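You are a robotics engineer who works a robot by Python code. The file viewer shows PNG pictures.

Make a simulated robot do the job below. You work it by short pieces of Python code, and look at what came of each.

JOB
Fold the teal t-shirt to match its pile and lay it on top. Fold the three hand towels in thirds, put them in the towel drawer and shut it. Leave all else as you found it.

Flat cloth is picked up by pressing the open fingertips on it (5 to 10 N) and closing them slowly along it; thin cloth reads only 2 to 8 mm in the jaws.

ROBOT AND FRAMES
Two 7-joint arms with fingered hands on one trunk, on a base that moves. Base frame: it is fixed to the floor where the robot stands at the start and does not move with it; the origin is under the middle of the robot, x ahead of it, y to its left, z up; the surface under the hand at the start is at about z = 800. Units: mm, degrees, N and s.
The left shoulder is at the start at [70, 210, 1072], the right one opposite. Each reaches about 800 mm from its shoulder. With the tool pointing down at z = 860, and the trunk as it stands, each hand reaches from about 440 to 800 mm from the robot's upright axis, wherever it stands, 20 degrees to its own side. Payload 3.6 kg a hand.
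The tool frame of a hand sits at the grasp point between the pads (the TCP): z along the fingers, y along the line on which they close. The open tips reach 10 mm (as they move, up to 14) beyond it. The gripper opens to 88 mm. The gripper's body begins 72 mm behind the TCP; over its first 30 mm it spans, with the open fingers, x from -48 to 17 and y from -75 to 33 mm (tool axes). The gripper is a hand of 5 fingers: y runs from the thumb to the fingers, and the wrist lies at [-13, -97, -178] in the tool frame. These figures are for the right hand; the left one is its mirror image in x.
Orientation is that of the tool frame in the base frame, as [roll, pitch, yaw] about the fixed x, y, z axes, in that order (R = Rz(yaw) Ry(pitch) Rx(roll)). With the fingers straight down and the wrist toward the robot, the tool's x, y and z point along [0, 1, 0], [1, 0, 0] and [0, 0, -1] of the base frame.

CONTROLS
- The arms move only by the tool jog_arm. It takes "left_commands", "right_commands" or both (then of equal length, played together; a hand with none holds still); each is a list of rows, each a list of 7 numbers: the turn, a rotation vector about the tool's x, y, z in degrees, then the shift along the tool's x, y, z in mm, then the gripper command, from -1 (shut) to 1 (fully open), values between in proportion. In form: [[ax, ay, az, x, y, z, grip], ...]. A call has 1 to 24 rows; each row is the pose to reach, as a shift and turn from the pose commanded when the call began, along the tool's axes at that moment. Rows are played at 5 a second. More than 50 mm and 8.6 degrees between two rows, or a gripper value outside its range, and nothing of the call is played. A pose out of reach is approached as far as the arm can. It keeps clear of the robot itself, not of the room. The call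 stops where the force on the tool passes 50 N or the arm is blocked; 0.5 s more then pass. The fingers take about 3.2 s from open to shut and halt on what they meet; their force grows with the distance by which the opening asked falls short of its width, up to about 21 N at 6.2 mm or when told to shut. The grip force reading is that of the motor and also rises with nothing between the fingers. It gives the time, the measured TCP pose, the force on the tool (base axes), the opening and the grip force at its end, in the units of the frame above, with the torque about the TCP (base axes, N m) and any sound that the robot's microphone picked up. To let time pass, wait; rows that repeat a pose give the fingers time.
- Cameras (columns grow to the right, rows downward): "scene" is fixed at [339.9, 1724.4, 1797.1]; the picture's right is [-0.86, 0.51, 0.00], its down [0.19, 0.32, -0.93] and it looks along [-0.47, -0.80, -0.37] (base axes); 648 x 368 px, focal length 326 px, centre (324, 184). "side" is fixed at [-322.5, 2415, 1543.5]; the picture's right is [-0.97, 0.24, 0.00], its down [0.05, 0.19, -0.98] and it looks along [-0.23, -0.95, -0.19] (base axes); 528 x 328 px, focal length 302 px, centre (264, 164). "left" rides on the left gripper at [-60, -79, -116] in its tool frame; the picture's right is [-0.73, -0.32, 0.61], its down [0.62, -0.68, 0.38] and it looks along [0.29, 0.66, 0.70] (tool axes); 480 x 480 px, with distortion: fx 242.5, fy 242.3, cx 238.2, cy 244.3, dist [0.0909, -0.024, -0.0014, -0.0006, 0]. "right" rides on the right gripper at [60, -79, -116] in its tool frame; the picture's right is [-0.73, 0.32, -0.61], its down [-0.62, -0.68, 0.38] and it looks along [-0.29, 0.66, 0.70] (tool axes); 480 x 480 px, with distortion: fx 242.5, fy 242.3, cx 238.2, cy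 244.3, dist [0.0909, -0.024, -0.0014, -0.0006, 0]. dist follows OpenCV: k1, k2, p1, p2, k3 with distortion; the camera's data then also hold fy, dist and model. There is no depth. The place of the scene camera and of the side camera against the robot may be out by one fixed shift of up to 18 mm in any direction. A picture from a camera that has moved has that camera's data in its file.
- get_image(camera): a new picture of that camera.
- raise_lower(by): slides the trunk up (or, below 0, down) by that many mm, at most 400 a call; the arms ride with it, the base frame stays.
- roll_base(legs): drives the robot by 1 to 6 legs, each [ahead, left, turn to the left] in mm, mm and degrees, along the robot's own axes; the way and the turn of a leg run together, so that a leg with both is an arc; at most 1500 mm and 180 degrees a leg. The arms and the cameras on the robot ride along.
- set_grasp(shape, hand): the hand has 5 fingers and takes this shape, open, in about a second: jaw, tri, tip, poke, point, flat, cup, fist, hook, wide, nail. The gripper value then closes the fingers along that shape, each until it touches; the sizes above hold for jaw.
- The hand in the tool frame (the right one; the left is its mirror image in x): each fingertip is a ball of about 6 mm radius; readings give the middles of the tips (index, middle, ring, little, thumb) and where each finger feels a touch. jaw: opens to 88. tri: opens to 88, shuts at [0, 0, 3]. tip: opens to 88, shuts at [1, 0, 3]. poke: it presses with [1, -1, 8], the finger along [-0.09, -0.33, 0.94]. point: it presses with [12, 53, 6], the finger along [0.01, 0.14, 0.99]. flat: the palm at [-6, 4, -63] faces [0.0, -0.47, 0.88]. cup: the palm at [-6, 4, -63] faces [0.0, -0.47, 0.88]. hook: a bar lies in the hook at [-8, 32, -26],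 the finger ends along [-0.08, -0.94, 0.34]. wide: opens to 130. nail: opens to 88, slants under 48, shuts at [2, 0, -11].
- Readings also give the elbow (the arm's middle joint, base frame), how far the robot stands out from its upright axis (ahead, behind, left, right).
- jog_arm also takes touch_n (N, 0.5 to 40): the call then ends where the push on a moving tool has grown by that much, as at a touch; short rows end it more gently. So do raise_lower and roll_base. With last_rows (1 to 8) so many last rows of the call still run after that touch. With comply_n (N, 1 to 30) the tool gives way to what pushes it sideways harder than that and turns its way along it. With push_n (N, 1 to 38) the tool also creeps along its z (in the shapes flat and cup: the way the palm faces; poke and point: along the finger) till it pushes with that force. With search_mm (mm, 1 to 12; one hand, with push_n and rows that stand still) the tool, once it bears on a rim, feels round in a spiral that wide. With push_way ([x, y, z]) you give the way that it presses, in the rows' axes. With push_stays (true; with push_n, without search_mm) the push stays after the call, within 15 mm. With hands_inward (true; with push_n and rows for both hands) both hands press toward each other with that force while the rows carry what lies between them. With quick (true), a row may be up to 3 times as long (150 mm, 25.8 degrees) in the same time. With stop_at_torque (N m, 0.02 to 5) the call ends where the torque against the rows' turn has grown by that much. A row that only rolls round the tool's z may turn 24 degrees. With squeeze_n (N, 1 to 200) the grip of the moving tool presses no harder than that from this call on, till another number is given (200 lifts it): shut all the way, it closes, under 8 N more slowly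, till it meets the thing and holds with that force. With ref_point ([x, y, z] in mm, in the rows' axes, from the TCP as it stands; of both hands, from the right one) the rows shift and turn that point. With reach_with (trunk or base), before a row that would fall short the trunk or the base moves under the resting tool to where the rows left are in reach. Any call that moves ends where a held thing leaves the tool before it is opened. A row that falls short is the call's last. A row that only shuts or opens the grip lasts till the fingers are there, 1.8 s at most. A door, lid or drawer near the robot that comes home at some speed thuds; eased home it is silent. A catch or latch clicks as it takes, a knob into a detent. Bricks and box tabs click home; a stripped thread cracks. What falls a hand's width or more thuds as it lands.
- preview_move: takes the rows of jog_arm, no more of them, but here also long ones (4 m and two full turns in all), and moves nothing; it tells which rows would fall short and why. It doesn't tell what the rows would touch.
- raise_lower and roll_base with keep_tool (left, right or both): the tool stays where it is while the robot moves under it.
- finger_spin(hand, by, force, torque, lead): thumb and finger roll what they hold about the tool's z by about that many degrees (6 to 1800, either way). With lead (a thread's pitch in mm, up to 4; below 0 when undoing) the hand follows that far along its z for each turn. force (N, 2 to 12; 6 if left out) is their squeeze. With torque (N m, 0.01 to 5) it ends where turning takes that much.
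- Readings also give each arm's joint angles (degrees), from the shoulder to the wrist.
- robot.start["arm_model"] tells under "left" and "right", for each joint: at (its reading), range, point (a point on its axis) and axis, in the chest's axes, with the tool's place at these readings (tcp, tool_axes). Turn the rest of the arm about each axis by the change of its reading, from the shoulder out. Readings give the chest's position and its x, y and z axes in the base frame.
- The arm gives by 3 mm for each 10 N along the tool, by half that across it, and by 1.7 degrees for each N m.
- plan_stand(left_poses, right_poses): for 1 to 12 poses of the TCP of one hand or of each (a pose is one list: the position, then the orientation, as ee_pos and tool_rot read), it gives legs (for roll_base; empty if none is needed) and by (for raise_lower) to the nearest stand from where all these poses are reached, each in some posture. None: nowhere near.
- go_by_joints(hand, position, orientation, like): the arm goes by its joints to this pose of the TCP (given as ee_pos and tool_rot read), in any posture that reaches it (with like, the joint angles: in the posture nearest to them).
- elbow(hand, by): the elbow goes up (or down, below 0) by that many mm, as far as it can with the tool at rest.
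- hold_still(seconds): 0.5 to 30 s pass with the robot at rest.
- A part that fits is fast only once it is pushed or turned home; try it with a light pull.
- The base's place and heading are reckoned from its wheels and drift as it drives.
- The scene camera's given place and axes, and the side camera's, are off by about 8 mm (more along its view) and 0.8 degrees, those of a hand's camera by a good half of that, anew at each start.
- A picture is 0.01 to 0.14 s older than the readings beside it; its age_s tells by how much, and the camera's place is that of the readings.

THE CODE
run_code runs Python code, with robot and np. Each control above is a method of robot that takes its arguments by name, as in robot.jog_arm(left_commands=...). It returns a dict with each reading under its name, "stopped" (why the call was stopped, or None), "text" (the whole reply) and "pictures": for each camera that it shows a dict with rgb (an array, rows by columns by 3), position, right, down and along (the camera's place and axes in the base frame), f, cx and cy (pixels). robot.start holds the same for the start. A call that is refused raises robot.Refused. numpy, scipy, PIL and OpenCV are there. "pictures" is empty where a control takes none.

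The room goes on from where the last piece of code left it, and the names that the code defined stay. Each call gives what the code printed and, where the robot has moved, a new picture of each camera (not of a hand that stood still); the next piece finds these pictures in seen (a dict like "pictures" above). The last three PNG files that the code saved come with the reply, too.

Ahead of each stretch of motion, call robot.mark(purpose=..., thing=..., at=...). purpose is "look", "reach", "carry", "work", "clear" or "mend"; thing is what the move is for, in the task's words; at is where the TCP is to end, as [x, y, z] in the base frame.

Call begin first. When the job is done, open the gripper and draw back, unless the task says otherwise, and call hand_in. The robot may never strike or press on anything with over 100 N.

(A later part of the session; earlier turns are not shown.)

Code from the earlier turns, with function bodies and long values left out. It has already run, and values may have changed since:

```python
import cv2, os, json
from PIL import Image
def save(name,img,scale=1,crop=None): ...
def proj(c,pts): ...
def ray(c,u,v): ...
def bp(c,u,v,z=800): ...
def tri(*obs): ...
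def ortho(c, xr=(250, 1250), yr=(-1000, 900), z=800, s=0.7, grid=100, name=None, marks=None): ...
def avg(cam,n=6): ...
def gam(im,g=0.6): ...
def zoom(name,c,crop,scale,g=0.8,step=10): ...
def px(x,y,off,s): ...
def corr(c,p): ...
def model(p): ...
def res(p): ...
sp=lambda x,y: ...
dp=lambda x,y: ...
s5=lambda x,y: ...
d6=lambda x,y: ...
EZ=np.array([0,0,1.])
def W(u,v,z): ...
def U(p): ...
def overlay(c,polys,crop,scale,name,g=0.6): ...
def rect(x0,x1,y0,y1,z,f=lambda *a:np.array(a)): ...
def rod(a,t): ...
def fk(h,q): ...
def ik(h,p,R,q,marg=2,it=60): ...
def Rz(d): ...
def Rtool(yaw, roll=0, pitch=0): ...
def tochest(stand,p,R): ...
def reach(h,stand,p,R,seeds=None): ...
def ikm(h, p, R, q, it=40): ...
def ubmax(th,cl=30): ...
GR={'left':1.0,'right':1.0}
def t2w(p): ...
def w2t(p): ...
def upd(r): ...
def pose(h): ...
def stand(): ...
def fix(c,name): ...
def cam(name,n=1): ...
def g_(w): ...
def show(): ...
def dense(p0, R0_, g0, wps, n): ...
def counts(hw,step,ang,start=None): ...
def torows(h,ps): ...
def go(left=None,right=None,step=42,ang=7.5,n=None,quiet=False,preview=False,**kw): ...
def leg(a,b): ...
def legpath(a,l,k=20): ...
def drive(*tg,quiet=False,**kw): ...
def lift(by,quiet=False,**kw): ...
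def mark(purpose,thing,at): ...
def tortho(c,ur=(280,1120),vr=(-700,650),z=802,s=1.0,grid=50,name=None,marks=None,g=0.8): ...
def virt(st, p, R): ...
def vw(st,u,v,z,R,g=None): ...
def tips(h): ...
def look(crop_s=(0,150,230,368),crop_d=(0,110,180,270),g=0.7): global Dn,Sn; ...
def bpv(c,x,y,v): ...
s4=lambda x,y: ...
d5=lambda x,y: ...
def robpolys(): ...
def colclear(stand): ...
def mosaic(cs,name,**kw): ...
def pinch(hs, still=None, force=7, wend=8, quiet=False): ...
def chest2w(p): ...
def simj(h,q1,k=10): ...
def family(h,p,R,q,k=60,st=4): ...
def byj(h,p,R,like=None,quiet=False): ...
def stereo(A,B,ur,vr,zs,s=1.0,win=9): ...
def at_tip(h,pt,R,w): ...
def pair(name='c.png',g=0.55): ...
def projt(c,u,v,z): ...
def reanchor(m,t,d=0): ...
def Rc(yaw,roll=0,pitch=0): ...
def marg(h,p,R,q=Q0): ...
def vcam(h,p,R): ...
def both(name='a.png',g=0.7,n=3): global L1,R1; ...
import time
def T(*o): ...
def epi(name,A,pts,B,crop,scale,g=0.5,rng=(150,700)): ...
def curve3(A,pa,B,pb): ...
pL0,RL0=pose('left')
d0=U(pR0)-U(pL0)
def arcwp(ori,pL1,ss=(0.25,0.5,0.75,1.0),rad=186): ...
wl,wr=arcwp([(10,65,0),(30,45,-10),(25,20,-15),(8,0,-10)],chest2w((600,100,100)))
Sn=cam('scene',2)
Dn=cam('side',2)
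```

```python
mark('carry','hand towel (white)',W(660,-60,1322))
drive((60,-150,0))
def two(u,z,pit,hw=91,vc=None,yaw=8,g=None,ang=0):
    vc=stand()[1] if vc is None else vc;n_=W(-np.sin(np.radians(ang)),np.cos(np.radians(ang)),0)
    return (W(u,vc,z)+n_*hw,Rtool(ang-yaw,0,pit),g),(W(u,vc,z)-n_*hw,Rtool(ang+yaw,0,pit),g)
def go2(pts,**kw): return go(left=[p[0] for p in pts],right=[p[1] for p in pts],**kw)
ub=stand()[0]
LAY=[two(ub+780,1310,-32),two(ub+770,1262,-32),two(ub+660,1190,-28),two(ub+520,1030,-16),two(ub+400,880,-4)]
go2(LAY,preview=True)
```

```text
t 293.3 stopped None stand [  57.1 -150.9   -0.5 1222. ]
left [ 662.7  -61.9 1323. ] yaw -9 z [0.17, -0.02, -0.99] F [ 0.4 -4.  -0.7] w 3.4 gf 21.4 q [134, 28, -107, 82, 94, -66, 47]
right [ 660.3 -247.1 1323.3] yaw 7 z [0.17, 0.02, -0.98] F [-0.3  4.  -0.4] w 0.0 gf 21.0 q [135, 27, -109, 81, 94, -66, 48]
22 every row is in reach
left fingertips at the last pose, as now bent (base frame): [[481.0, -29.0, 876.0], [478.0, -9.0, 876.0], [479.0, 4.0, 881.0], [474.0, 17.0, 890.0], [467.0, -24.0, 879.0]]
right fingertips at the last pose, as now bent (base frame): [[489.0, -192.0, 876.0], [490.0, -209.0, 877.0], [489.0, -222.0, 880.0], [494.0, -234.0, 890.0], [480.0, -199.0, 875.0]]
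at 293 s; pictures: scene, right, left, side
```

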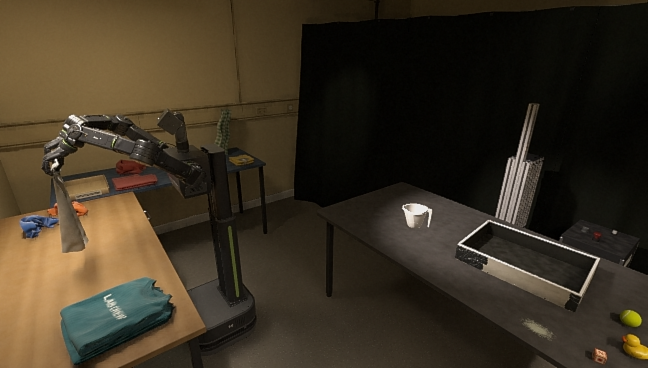

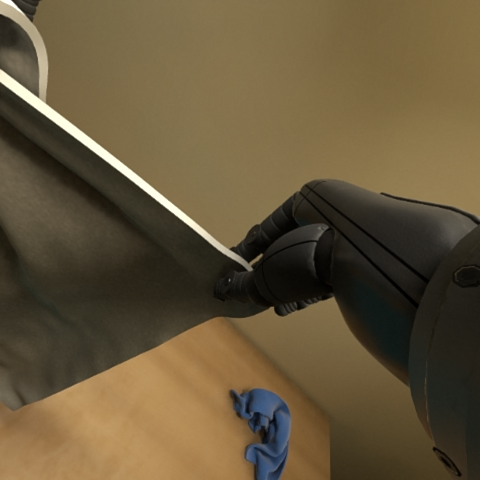

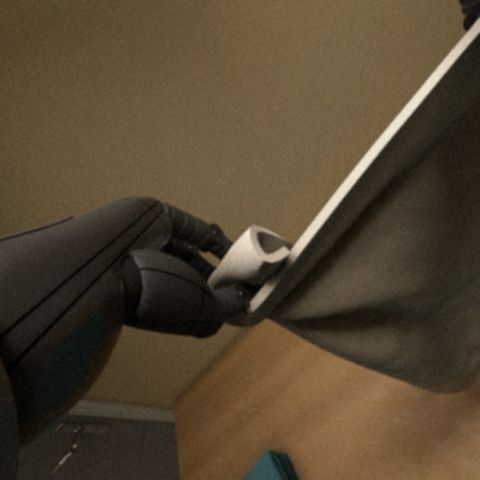

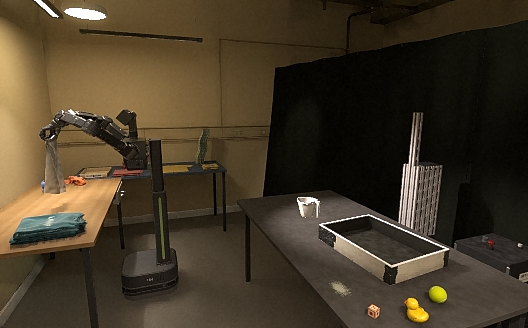

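```python
mark('work','hand towel (white)',LAY[-1][0][0])
go2([two(ub+775,1275,-32)],n=[9]);time.sleep(1.8)
Sn=cam('scene',1);zoom('b.png',Sn,(0,130,140,290),6,0.8)
go2([two(ub+700,1205,-30),two(ub+560,1060,-19),two(ub+400,885,-4)],n=[4,7,8])
both(g=0.7,n=2)
Sn=cam('scene',2);zoom('c.png',Sn,(10,180,190,300),7,0.9)
```

```text
t 297.0 stopped None stand [  57.1 -150.9   -0.5 1222. ]
left [ 832.8  -59.3 1274.6] yaw -8 z [0.53, -0.08, -0.85] F [ 1.2 -0.4 -0.7] w 3.1 gf 20.4 q [117, 18, -112, 57, 71, -36, 52]
right [ 833.1 -240.7 1274.3] yaw 8 z [0.53, 0.07, -0.85] F [-0.4  1.1 -0.2] w 0.0 gf 20.6 q [117, 15, -113, 55, 73, -35, 50]
t 303.9 stopped None stand [  57.1 -150.9   -0.5 1222.3]
left [455.8 -59.5 884.5] yaw -8 z [0.07, -0.01, -1.0] F [ 0.  -0.7  0. ] w 2.9 gf 21.0 q [90, 35, -129, 134, 18, -75, 115]
right [ 455.3 -238.9  886.4] yaw 8 z [0.07, 0.01, -1.0] F [0.2 0.8 0.3] w 0.0 gf 21.5 q [91, 33, -130, 133, 18, -74, 116]
at 304 s; pictures: scene, right, left, side, b.png, a.png, c.png
```

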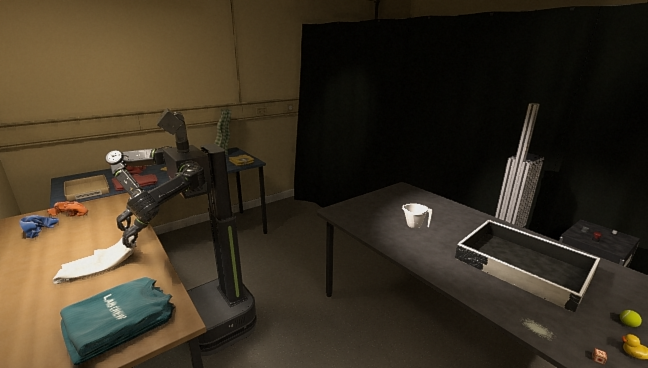

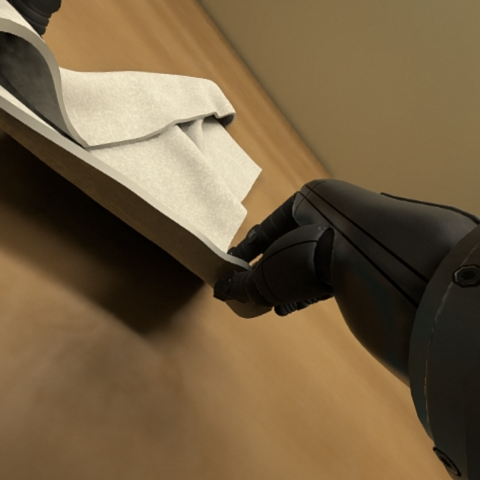

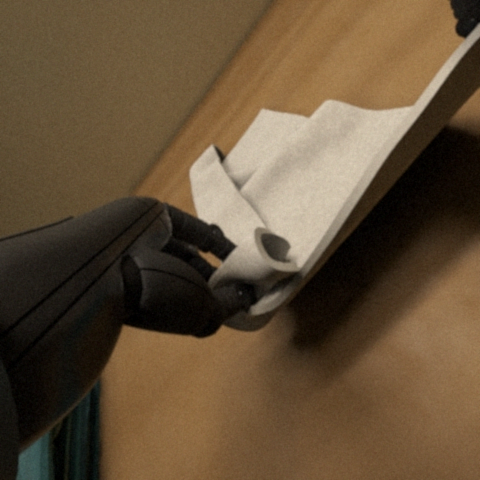

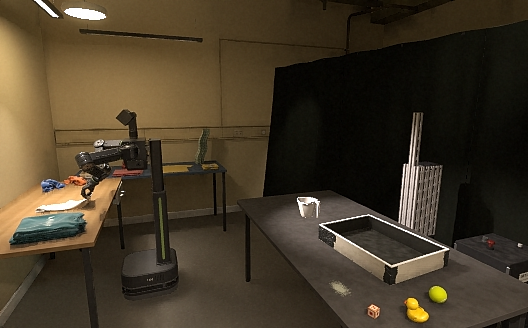

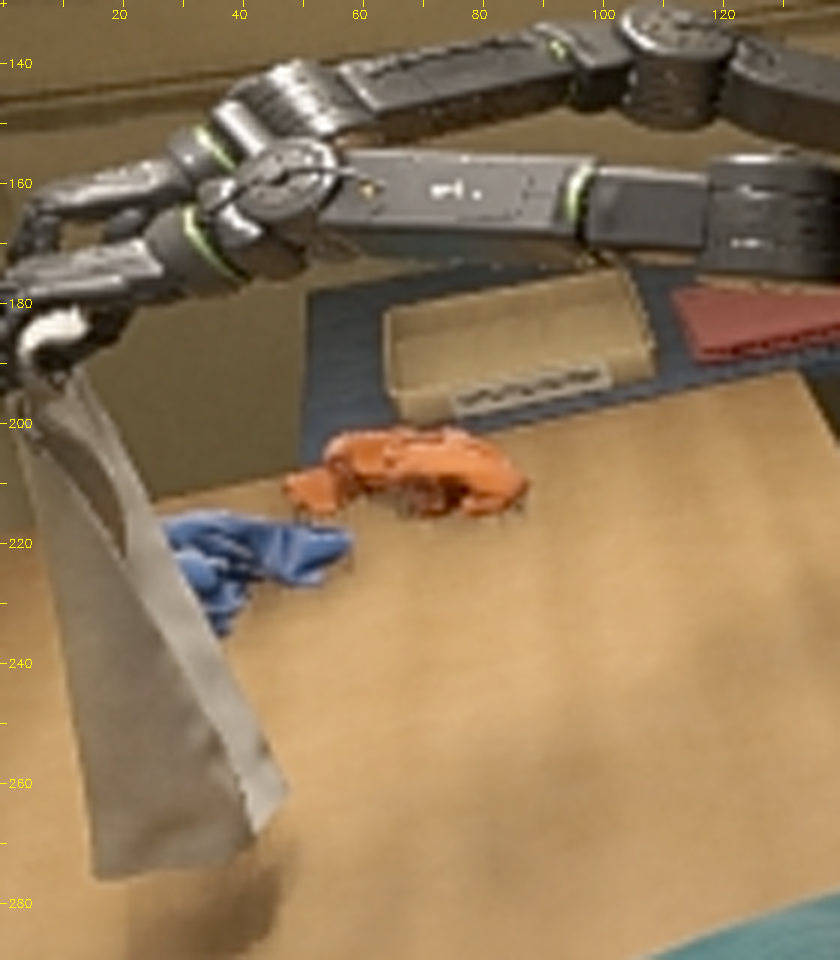

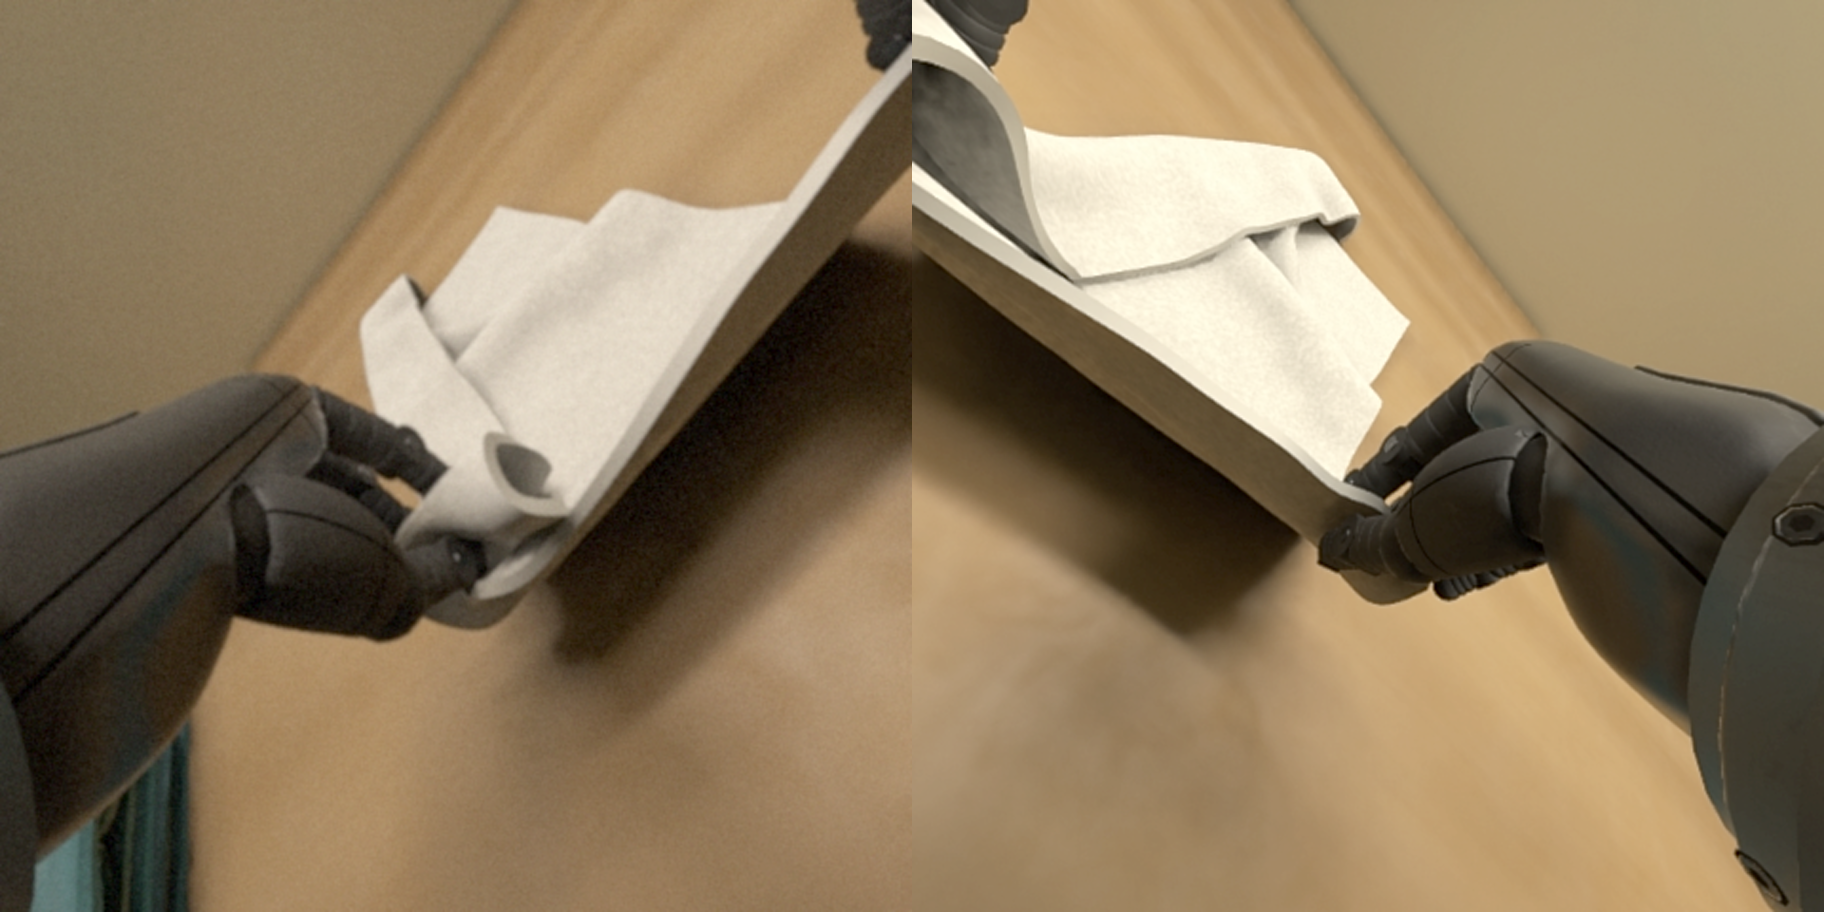

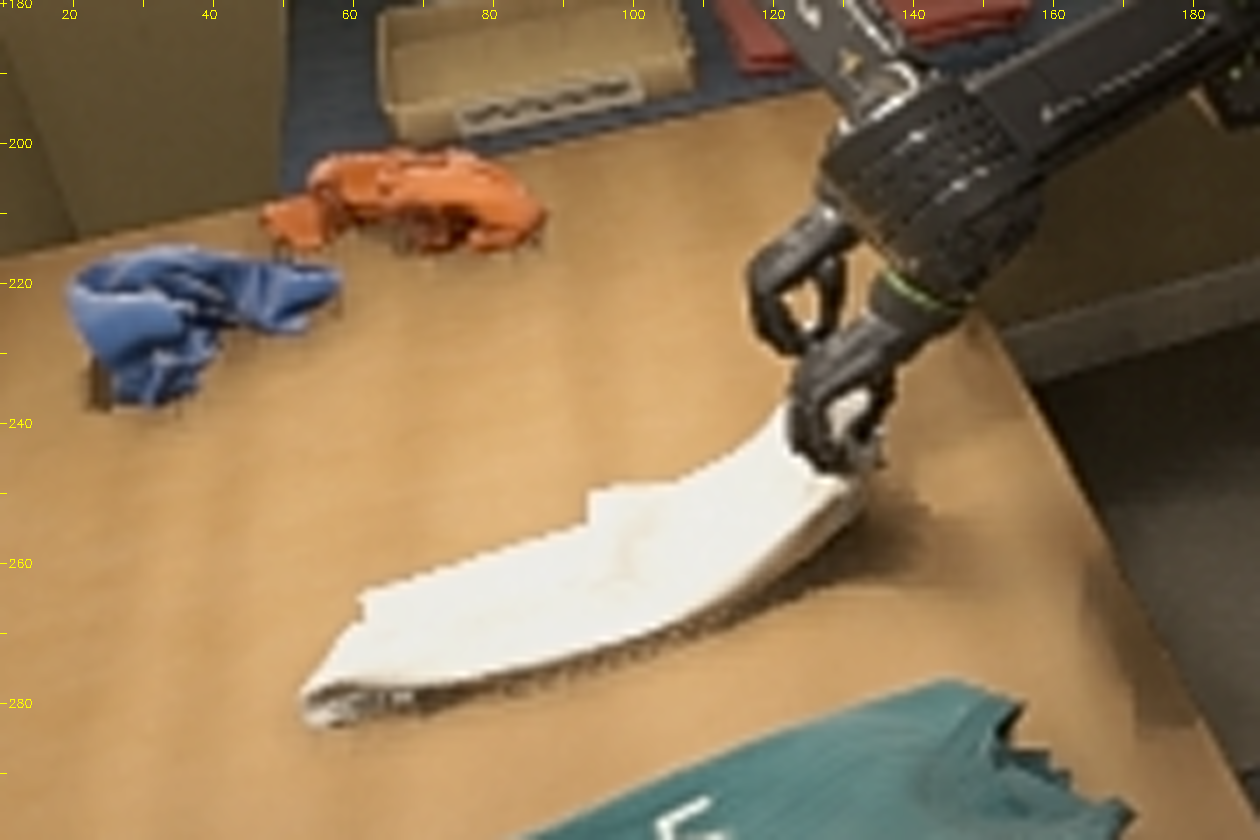

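```python
L1=cam('left',5);R1=cam('right',5);Sn=cam('scene',5)
mosaic([L1,R1,Sn],'a.png',ur=(400,920),vr=(-330,30),z=808,s=1.7,g=1.8,grid=50)
zoom('b.png',R1,(30,50,290,290),5,2.2)
zoom('c.png',L1,(170,80,440,340),5,2.0)
```

```text
at 304 s; pictures: a.png, b.png, c.png
```

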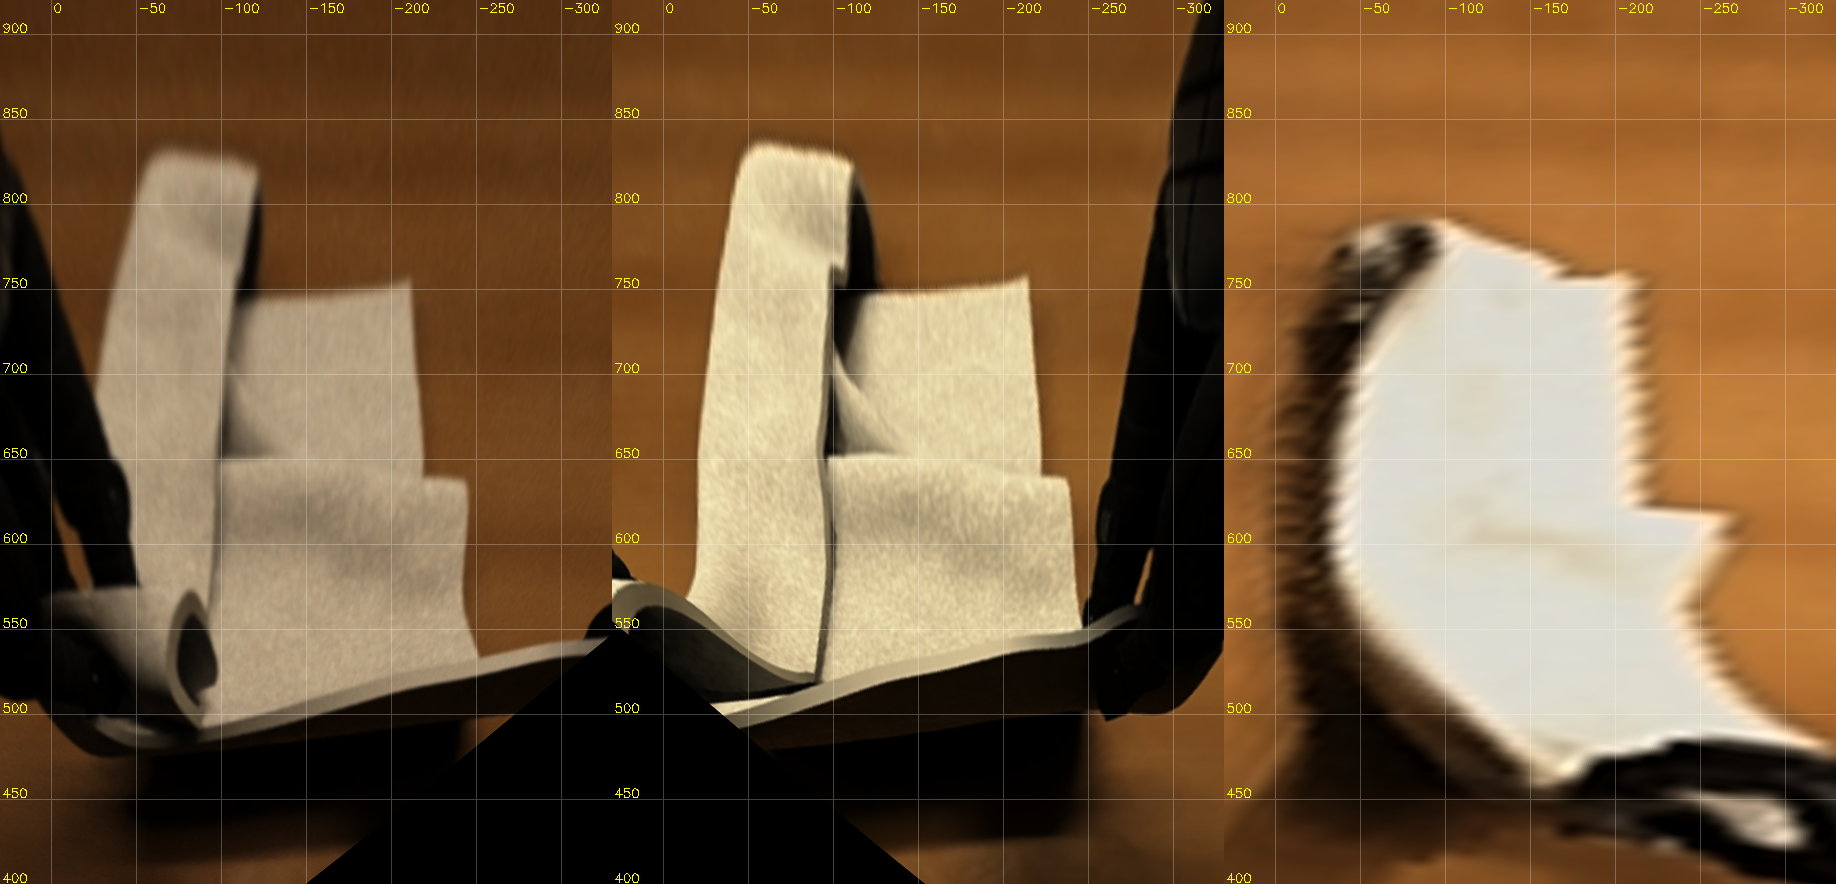

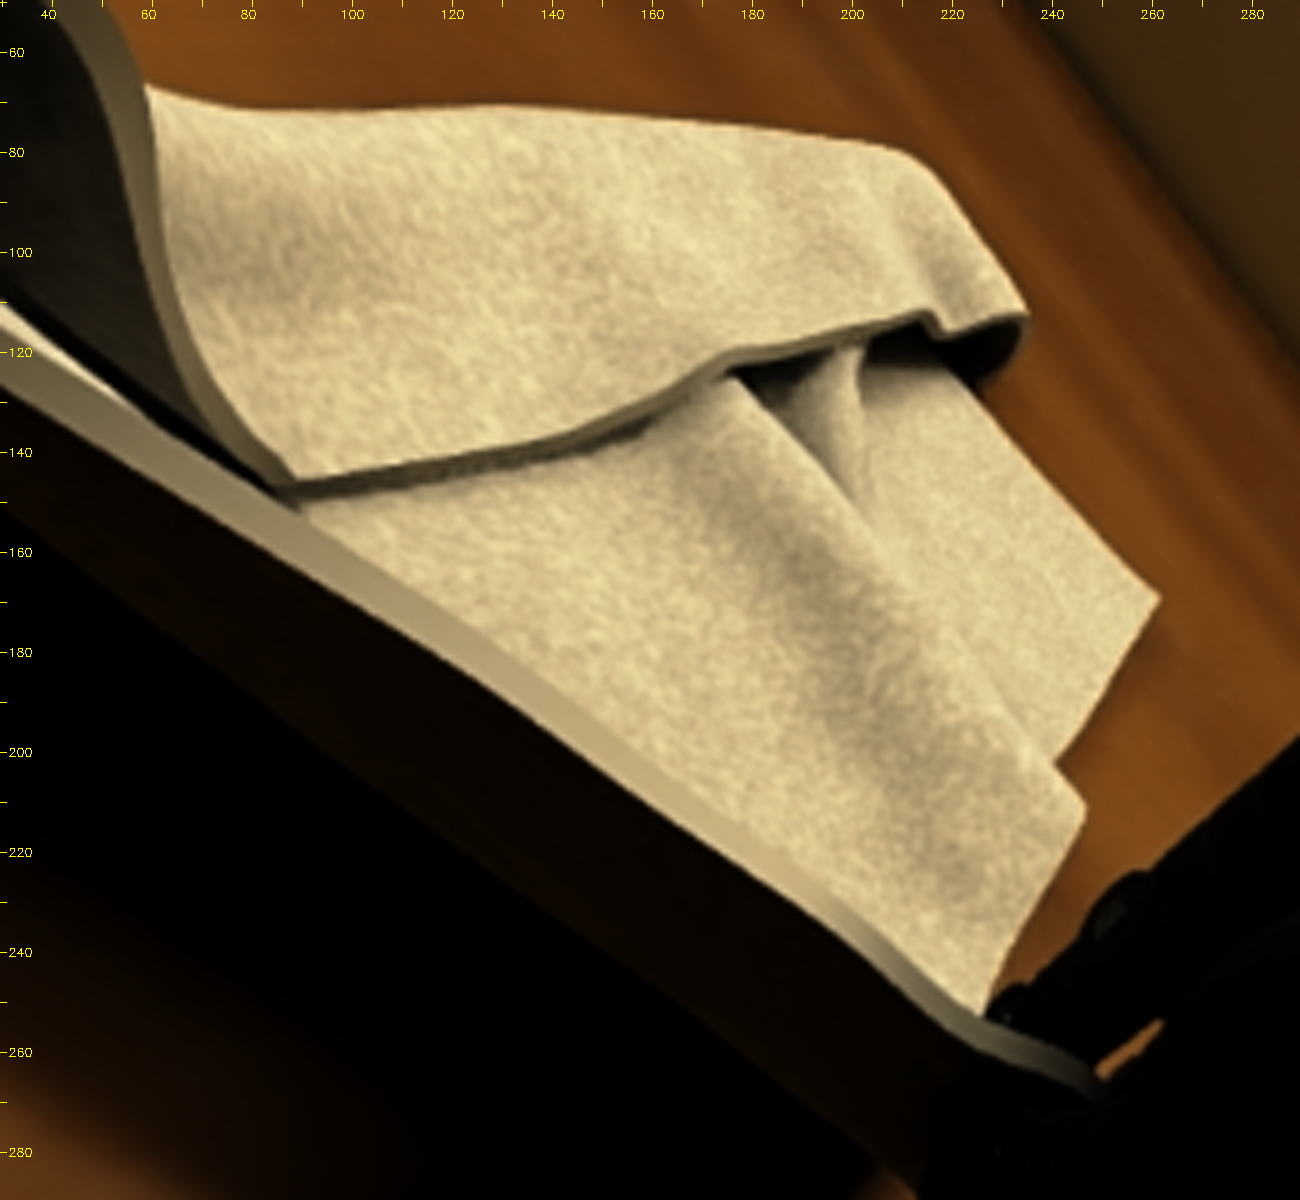

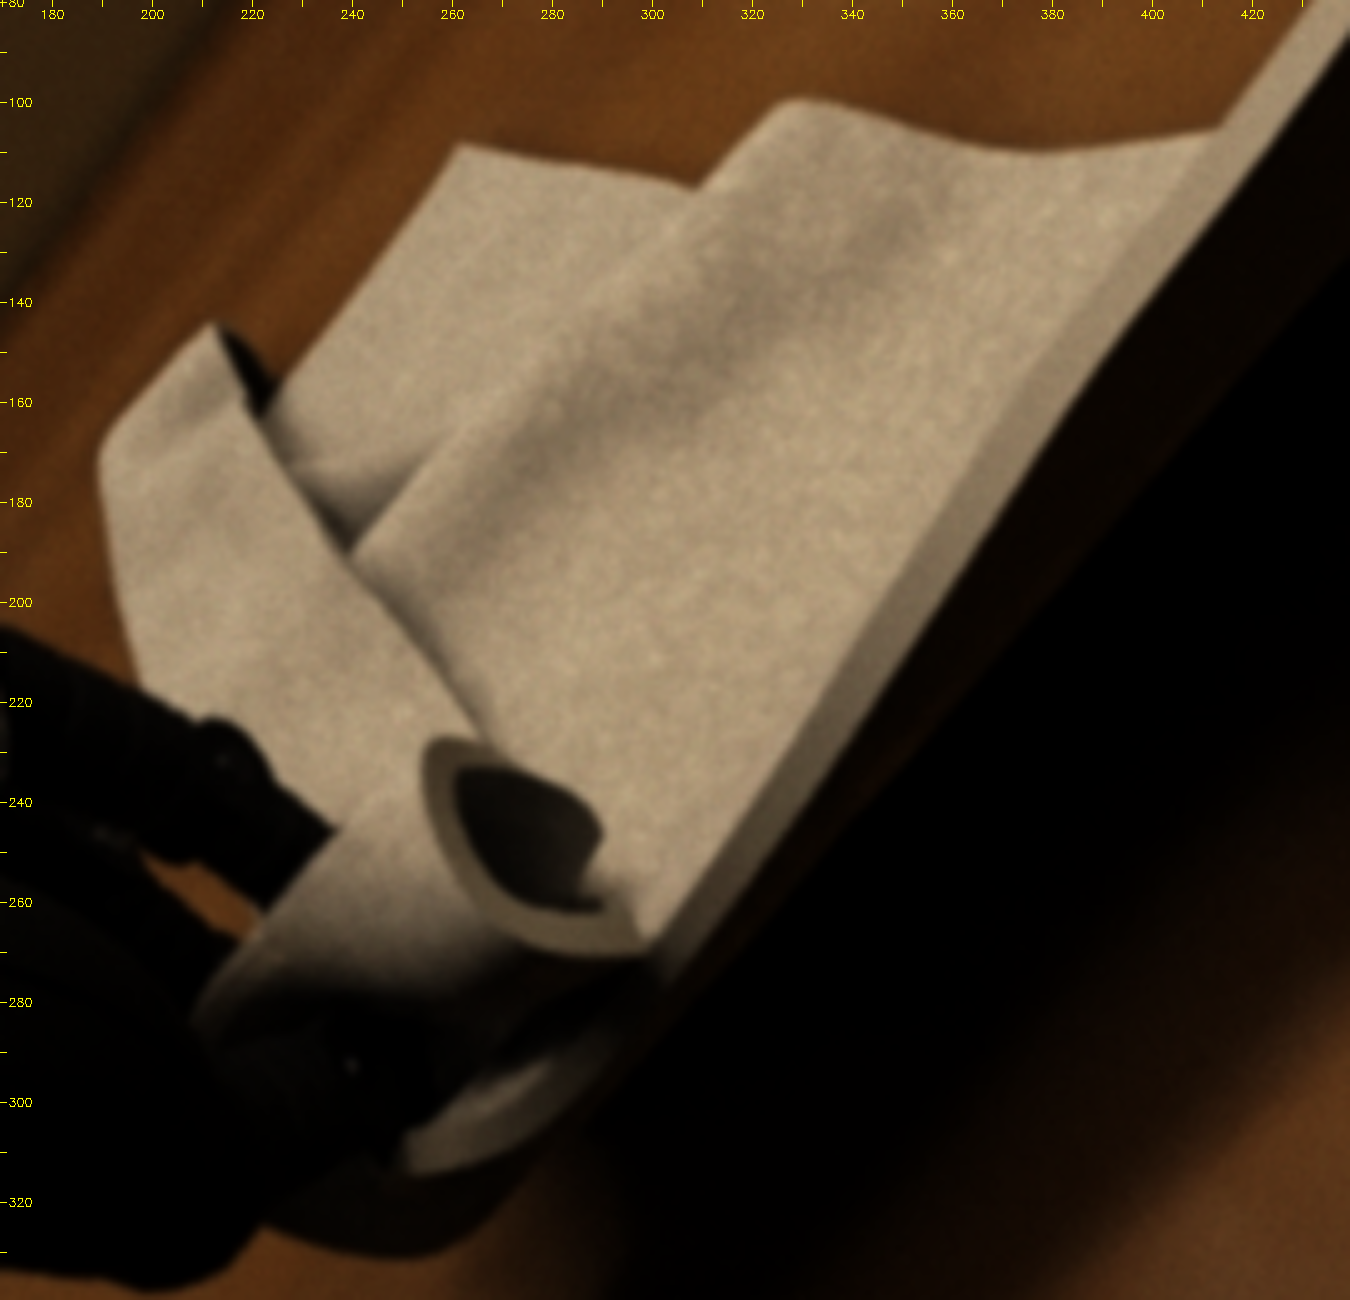

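```python
pL,RL=pose('left');pR,RR=pose('right')
Rl=Rtool(-4,0,-20)
th=lambda u,v,z,w:W(u,v,z)-Rl@np.array([0,-(w/2+6),3.])
wl=[(W(446,-60,826),Rtool(-6,0,-14),None),(th(450,-58,816,40),Rl,g_(40)),(th(456,-20,814,40),None,None),(th(450,45,814,40),None,None),(th(430,50,890,56),Rtool(-4,0,-6),g_(56))]
wr=[(W(446,-239,832),Rtool(8,0,-10),None),(None,None,None),(None,None,None),(None,None,None),(None,None,None)]
mark('mend','hand towel (white)',wl[3][0])
go(left=wl[:2],right=wr[:2],n=[3,7])
L1=cam('left',1);zoom('b.png',L1,(120,100,440,420),3,1.2)
go(left=wl[2:],n=[3,4,3])
L1=cam('left',4);R1=cam('right',4);Sn=cam('scene',3)
mosaic([L1,R1,Sn],'a.png',ur=(340,860),vr=(-290,70),z=806,s=1.7,g=1.6,grid=50)
```

```text
t 305.1 stopped None stand [  57.1 -150.9   -0.5 1222.9]
left [448.2 -59.1 841.5] yaw -7 z [0.19, -0.02, -0.98] F [ 0.3 -0.8  0.1] w 2.9 gf 20.8 q [91, 20, -146, 130, 6, -81, 138]
right [ 445.4 -238.6  832.2] yaw 8 z [0.17, 0.03, -0.99] F [-0.6  1.2  0.2] w 0.0 gf 20.8 q [76, 34, -130, 128, 0, -79, 117]
t 307.7 stopped None stand [  57.1 -150.9   -0.5 1222.2]
left [460.4  47.8 903.8] yaw -4 z [0.11, -0.01, -0.99] F [-0.2 -0.1 -0.8] w 55.1 gf 0.0 q [82, 66, -120, 140, 11, -66, 96]
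right [ 445.6 -238.8  832. ] yaw 8 z [0.17, 0.03, -0.99] F [-0.4  0.   0.5] w 0.0 gf 20.9 q [76, 34, -130, 128, 0, -79, 117]
at 308 s; pictures: scene, right, left, side, b.png, a.png
```

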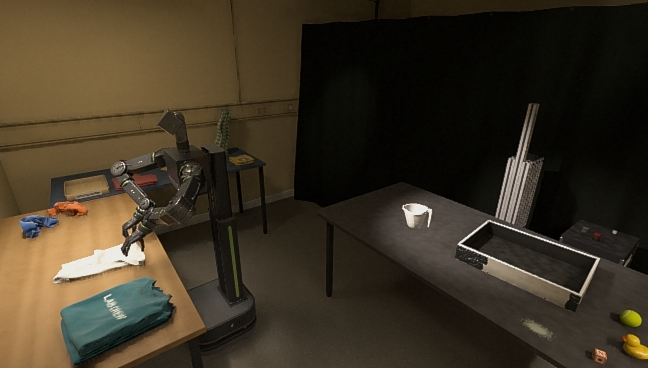

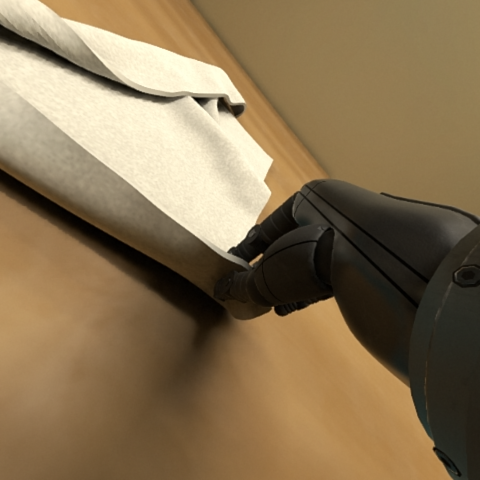

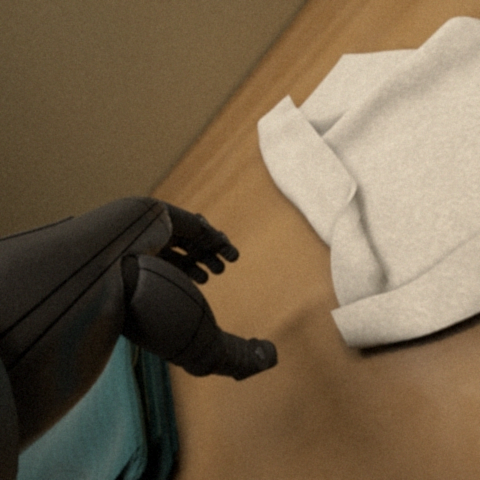

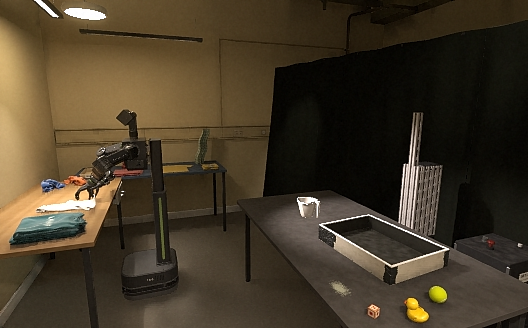

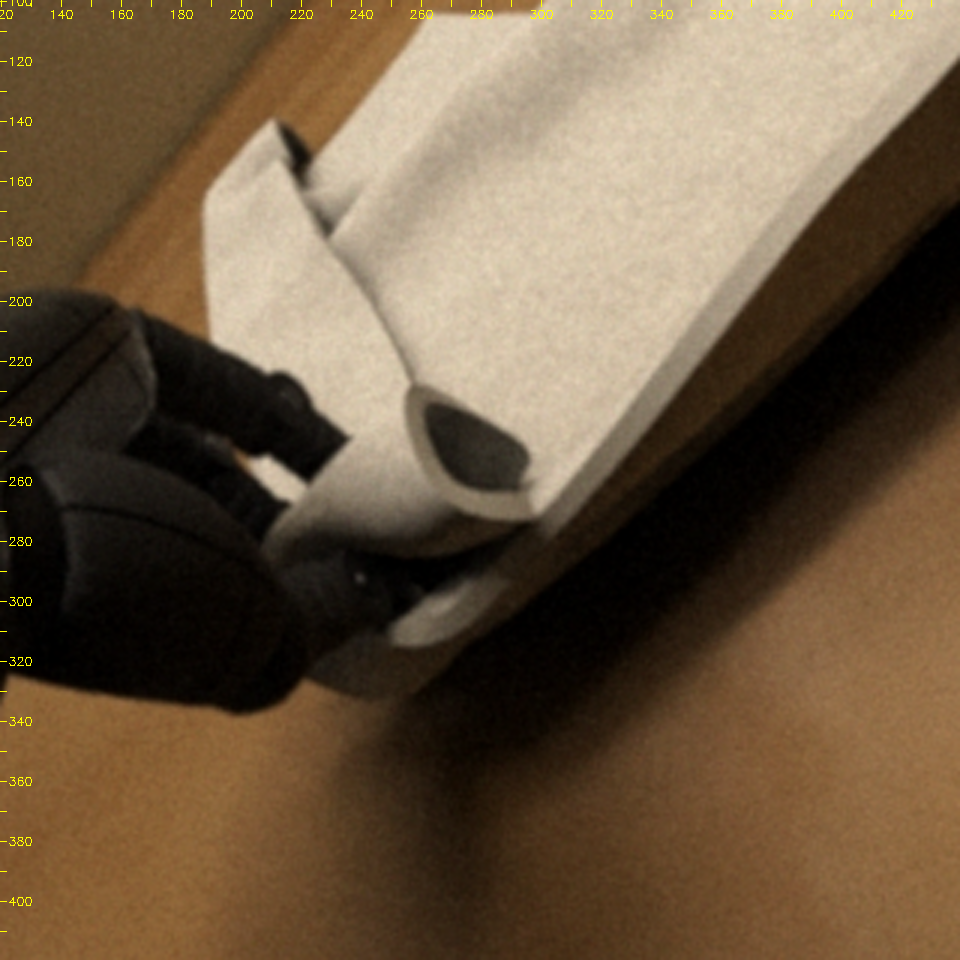

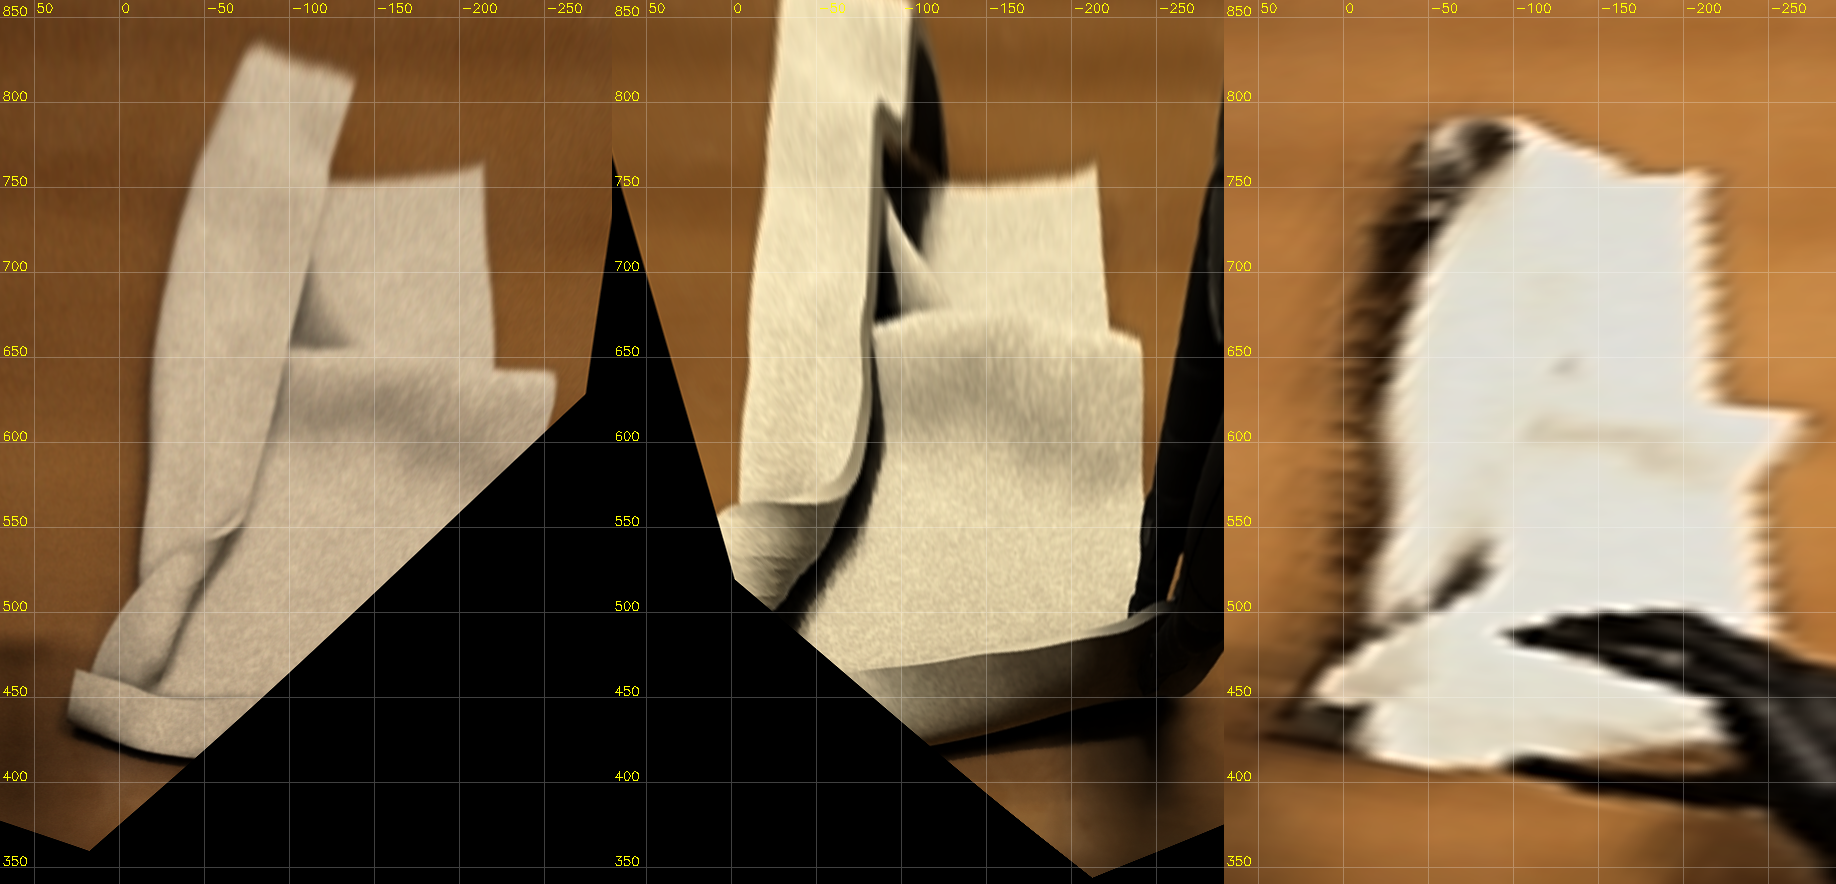

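```python
_go=go
def go(left=None,right=None,**kw):
    r=_go(left=left,right=right,**kw)
    if kw.get('preview') or 'push_n' in kw or 'touch_n' in kw or 'comply_n' in kw:return r
    for h,w in(('left',left),('right',right)):
        ps=[x[0] for x in (w or []) if x[0] is not None]
        if ps and np.linalg.norm(ps[-1]-pose(h)[0])>9:
            print(r['text'][:400]);raise RuntimeError(h+' fell short by %.0f'%np.linalg.norm(ps[-1]-pose(h)[0]))
    return r
def ok(**kw):
    import io,contextlib
    with contextlib.redirect_stdout(io.StringIO()):r=_go(preview=True,**kw)
    t=r['text'].split('\n')[0]
    if 'every row is in reach' not in t:print(t[:300]);return False
    return True
L1=cam('left',8);La=L1
zoom('a.png',L1,(300,160,480,370),6,1.5)
Dn=cam('side',8);zoom('b.png',Dn,(30,180,110,225),16,2.0)
Sn=cam('scene',8);zoom('c.png',Sn,(100,230,160,280),20,2.5)
```

```text
at 308 s; pictures: a.png, b.png, c.png
```

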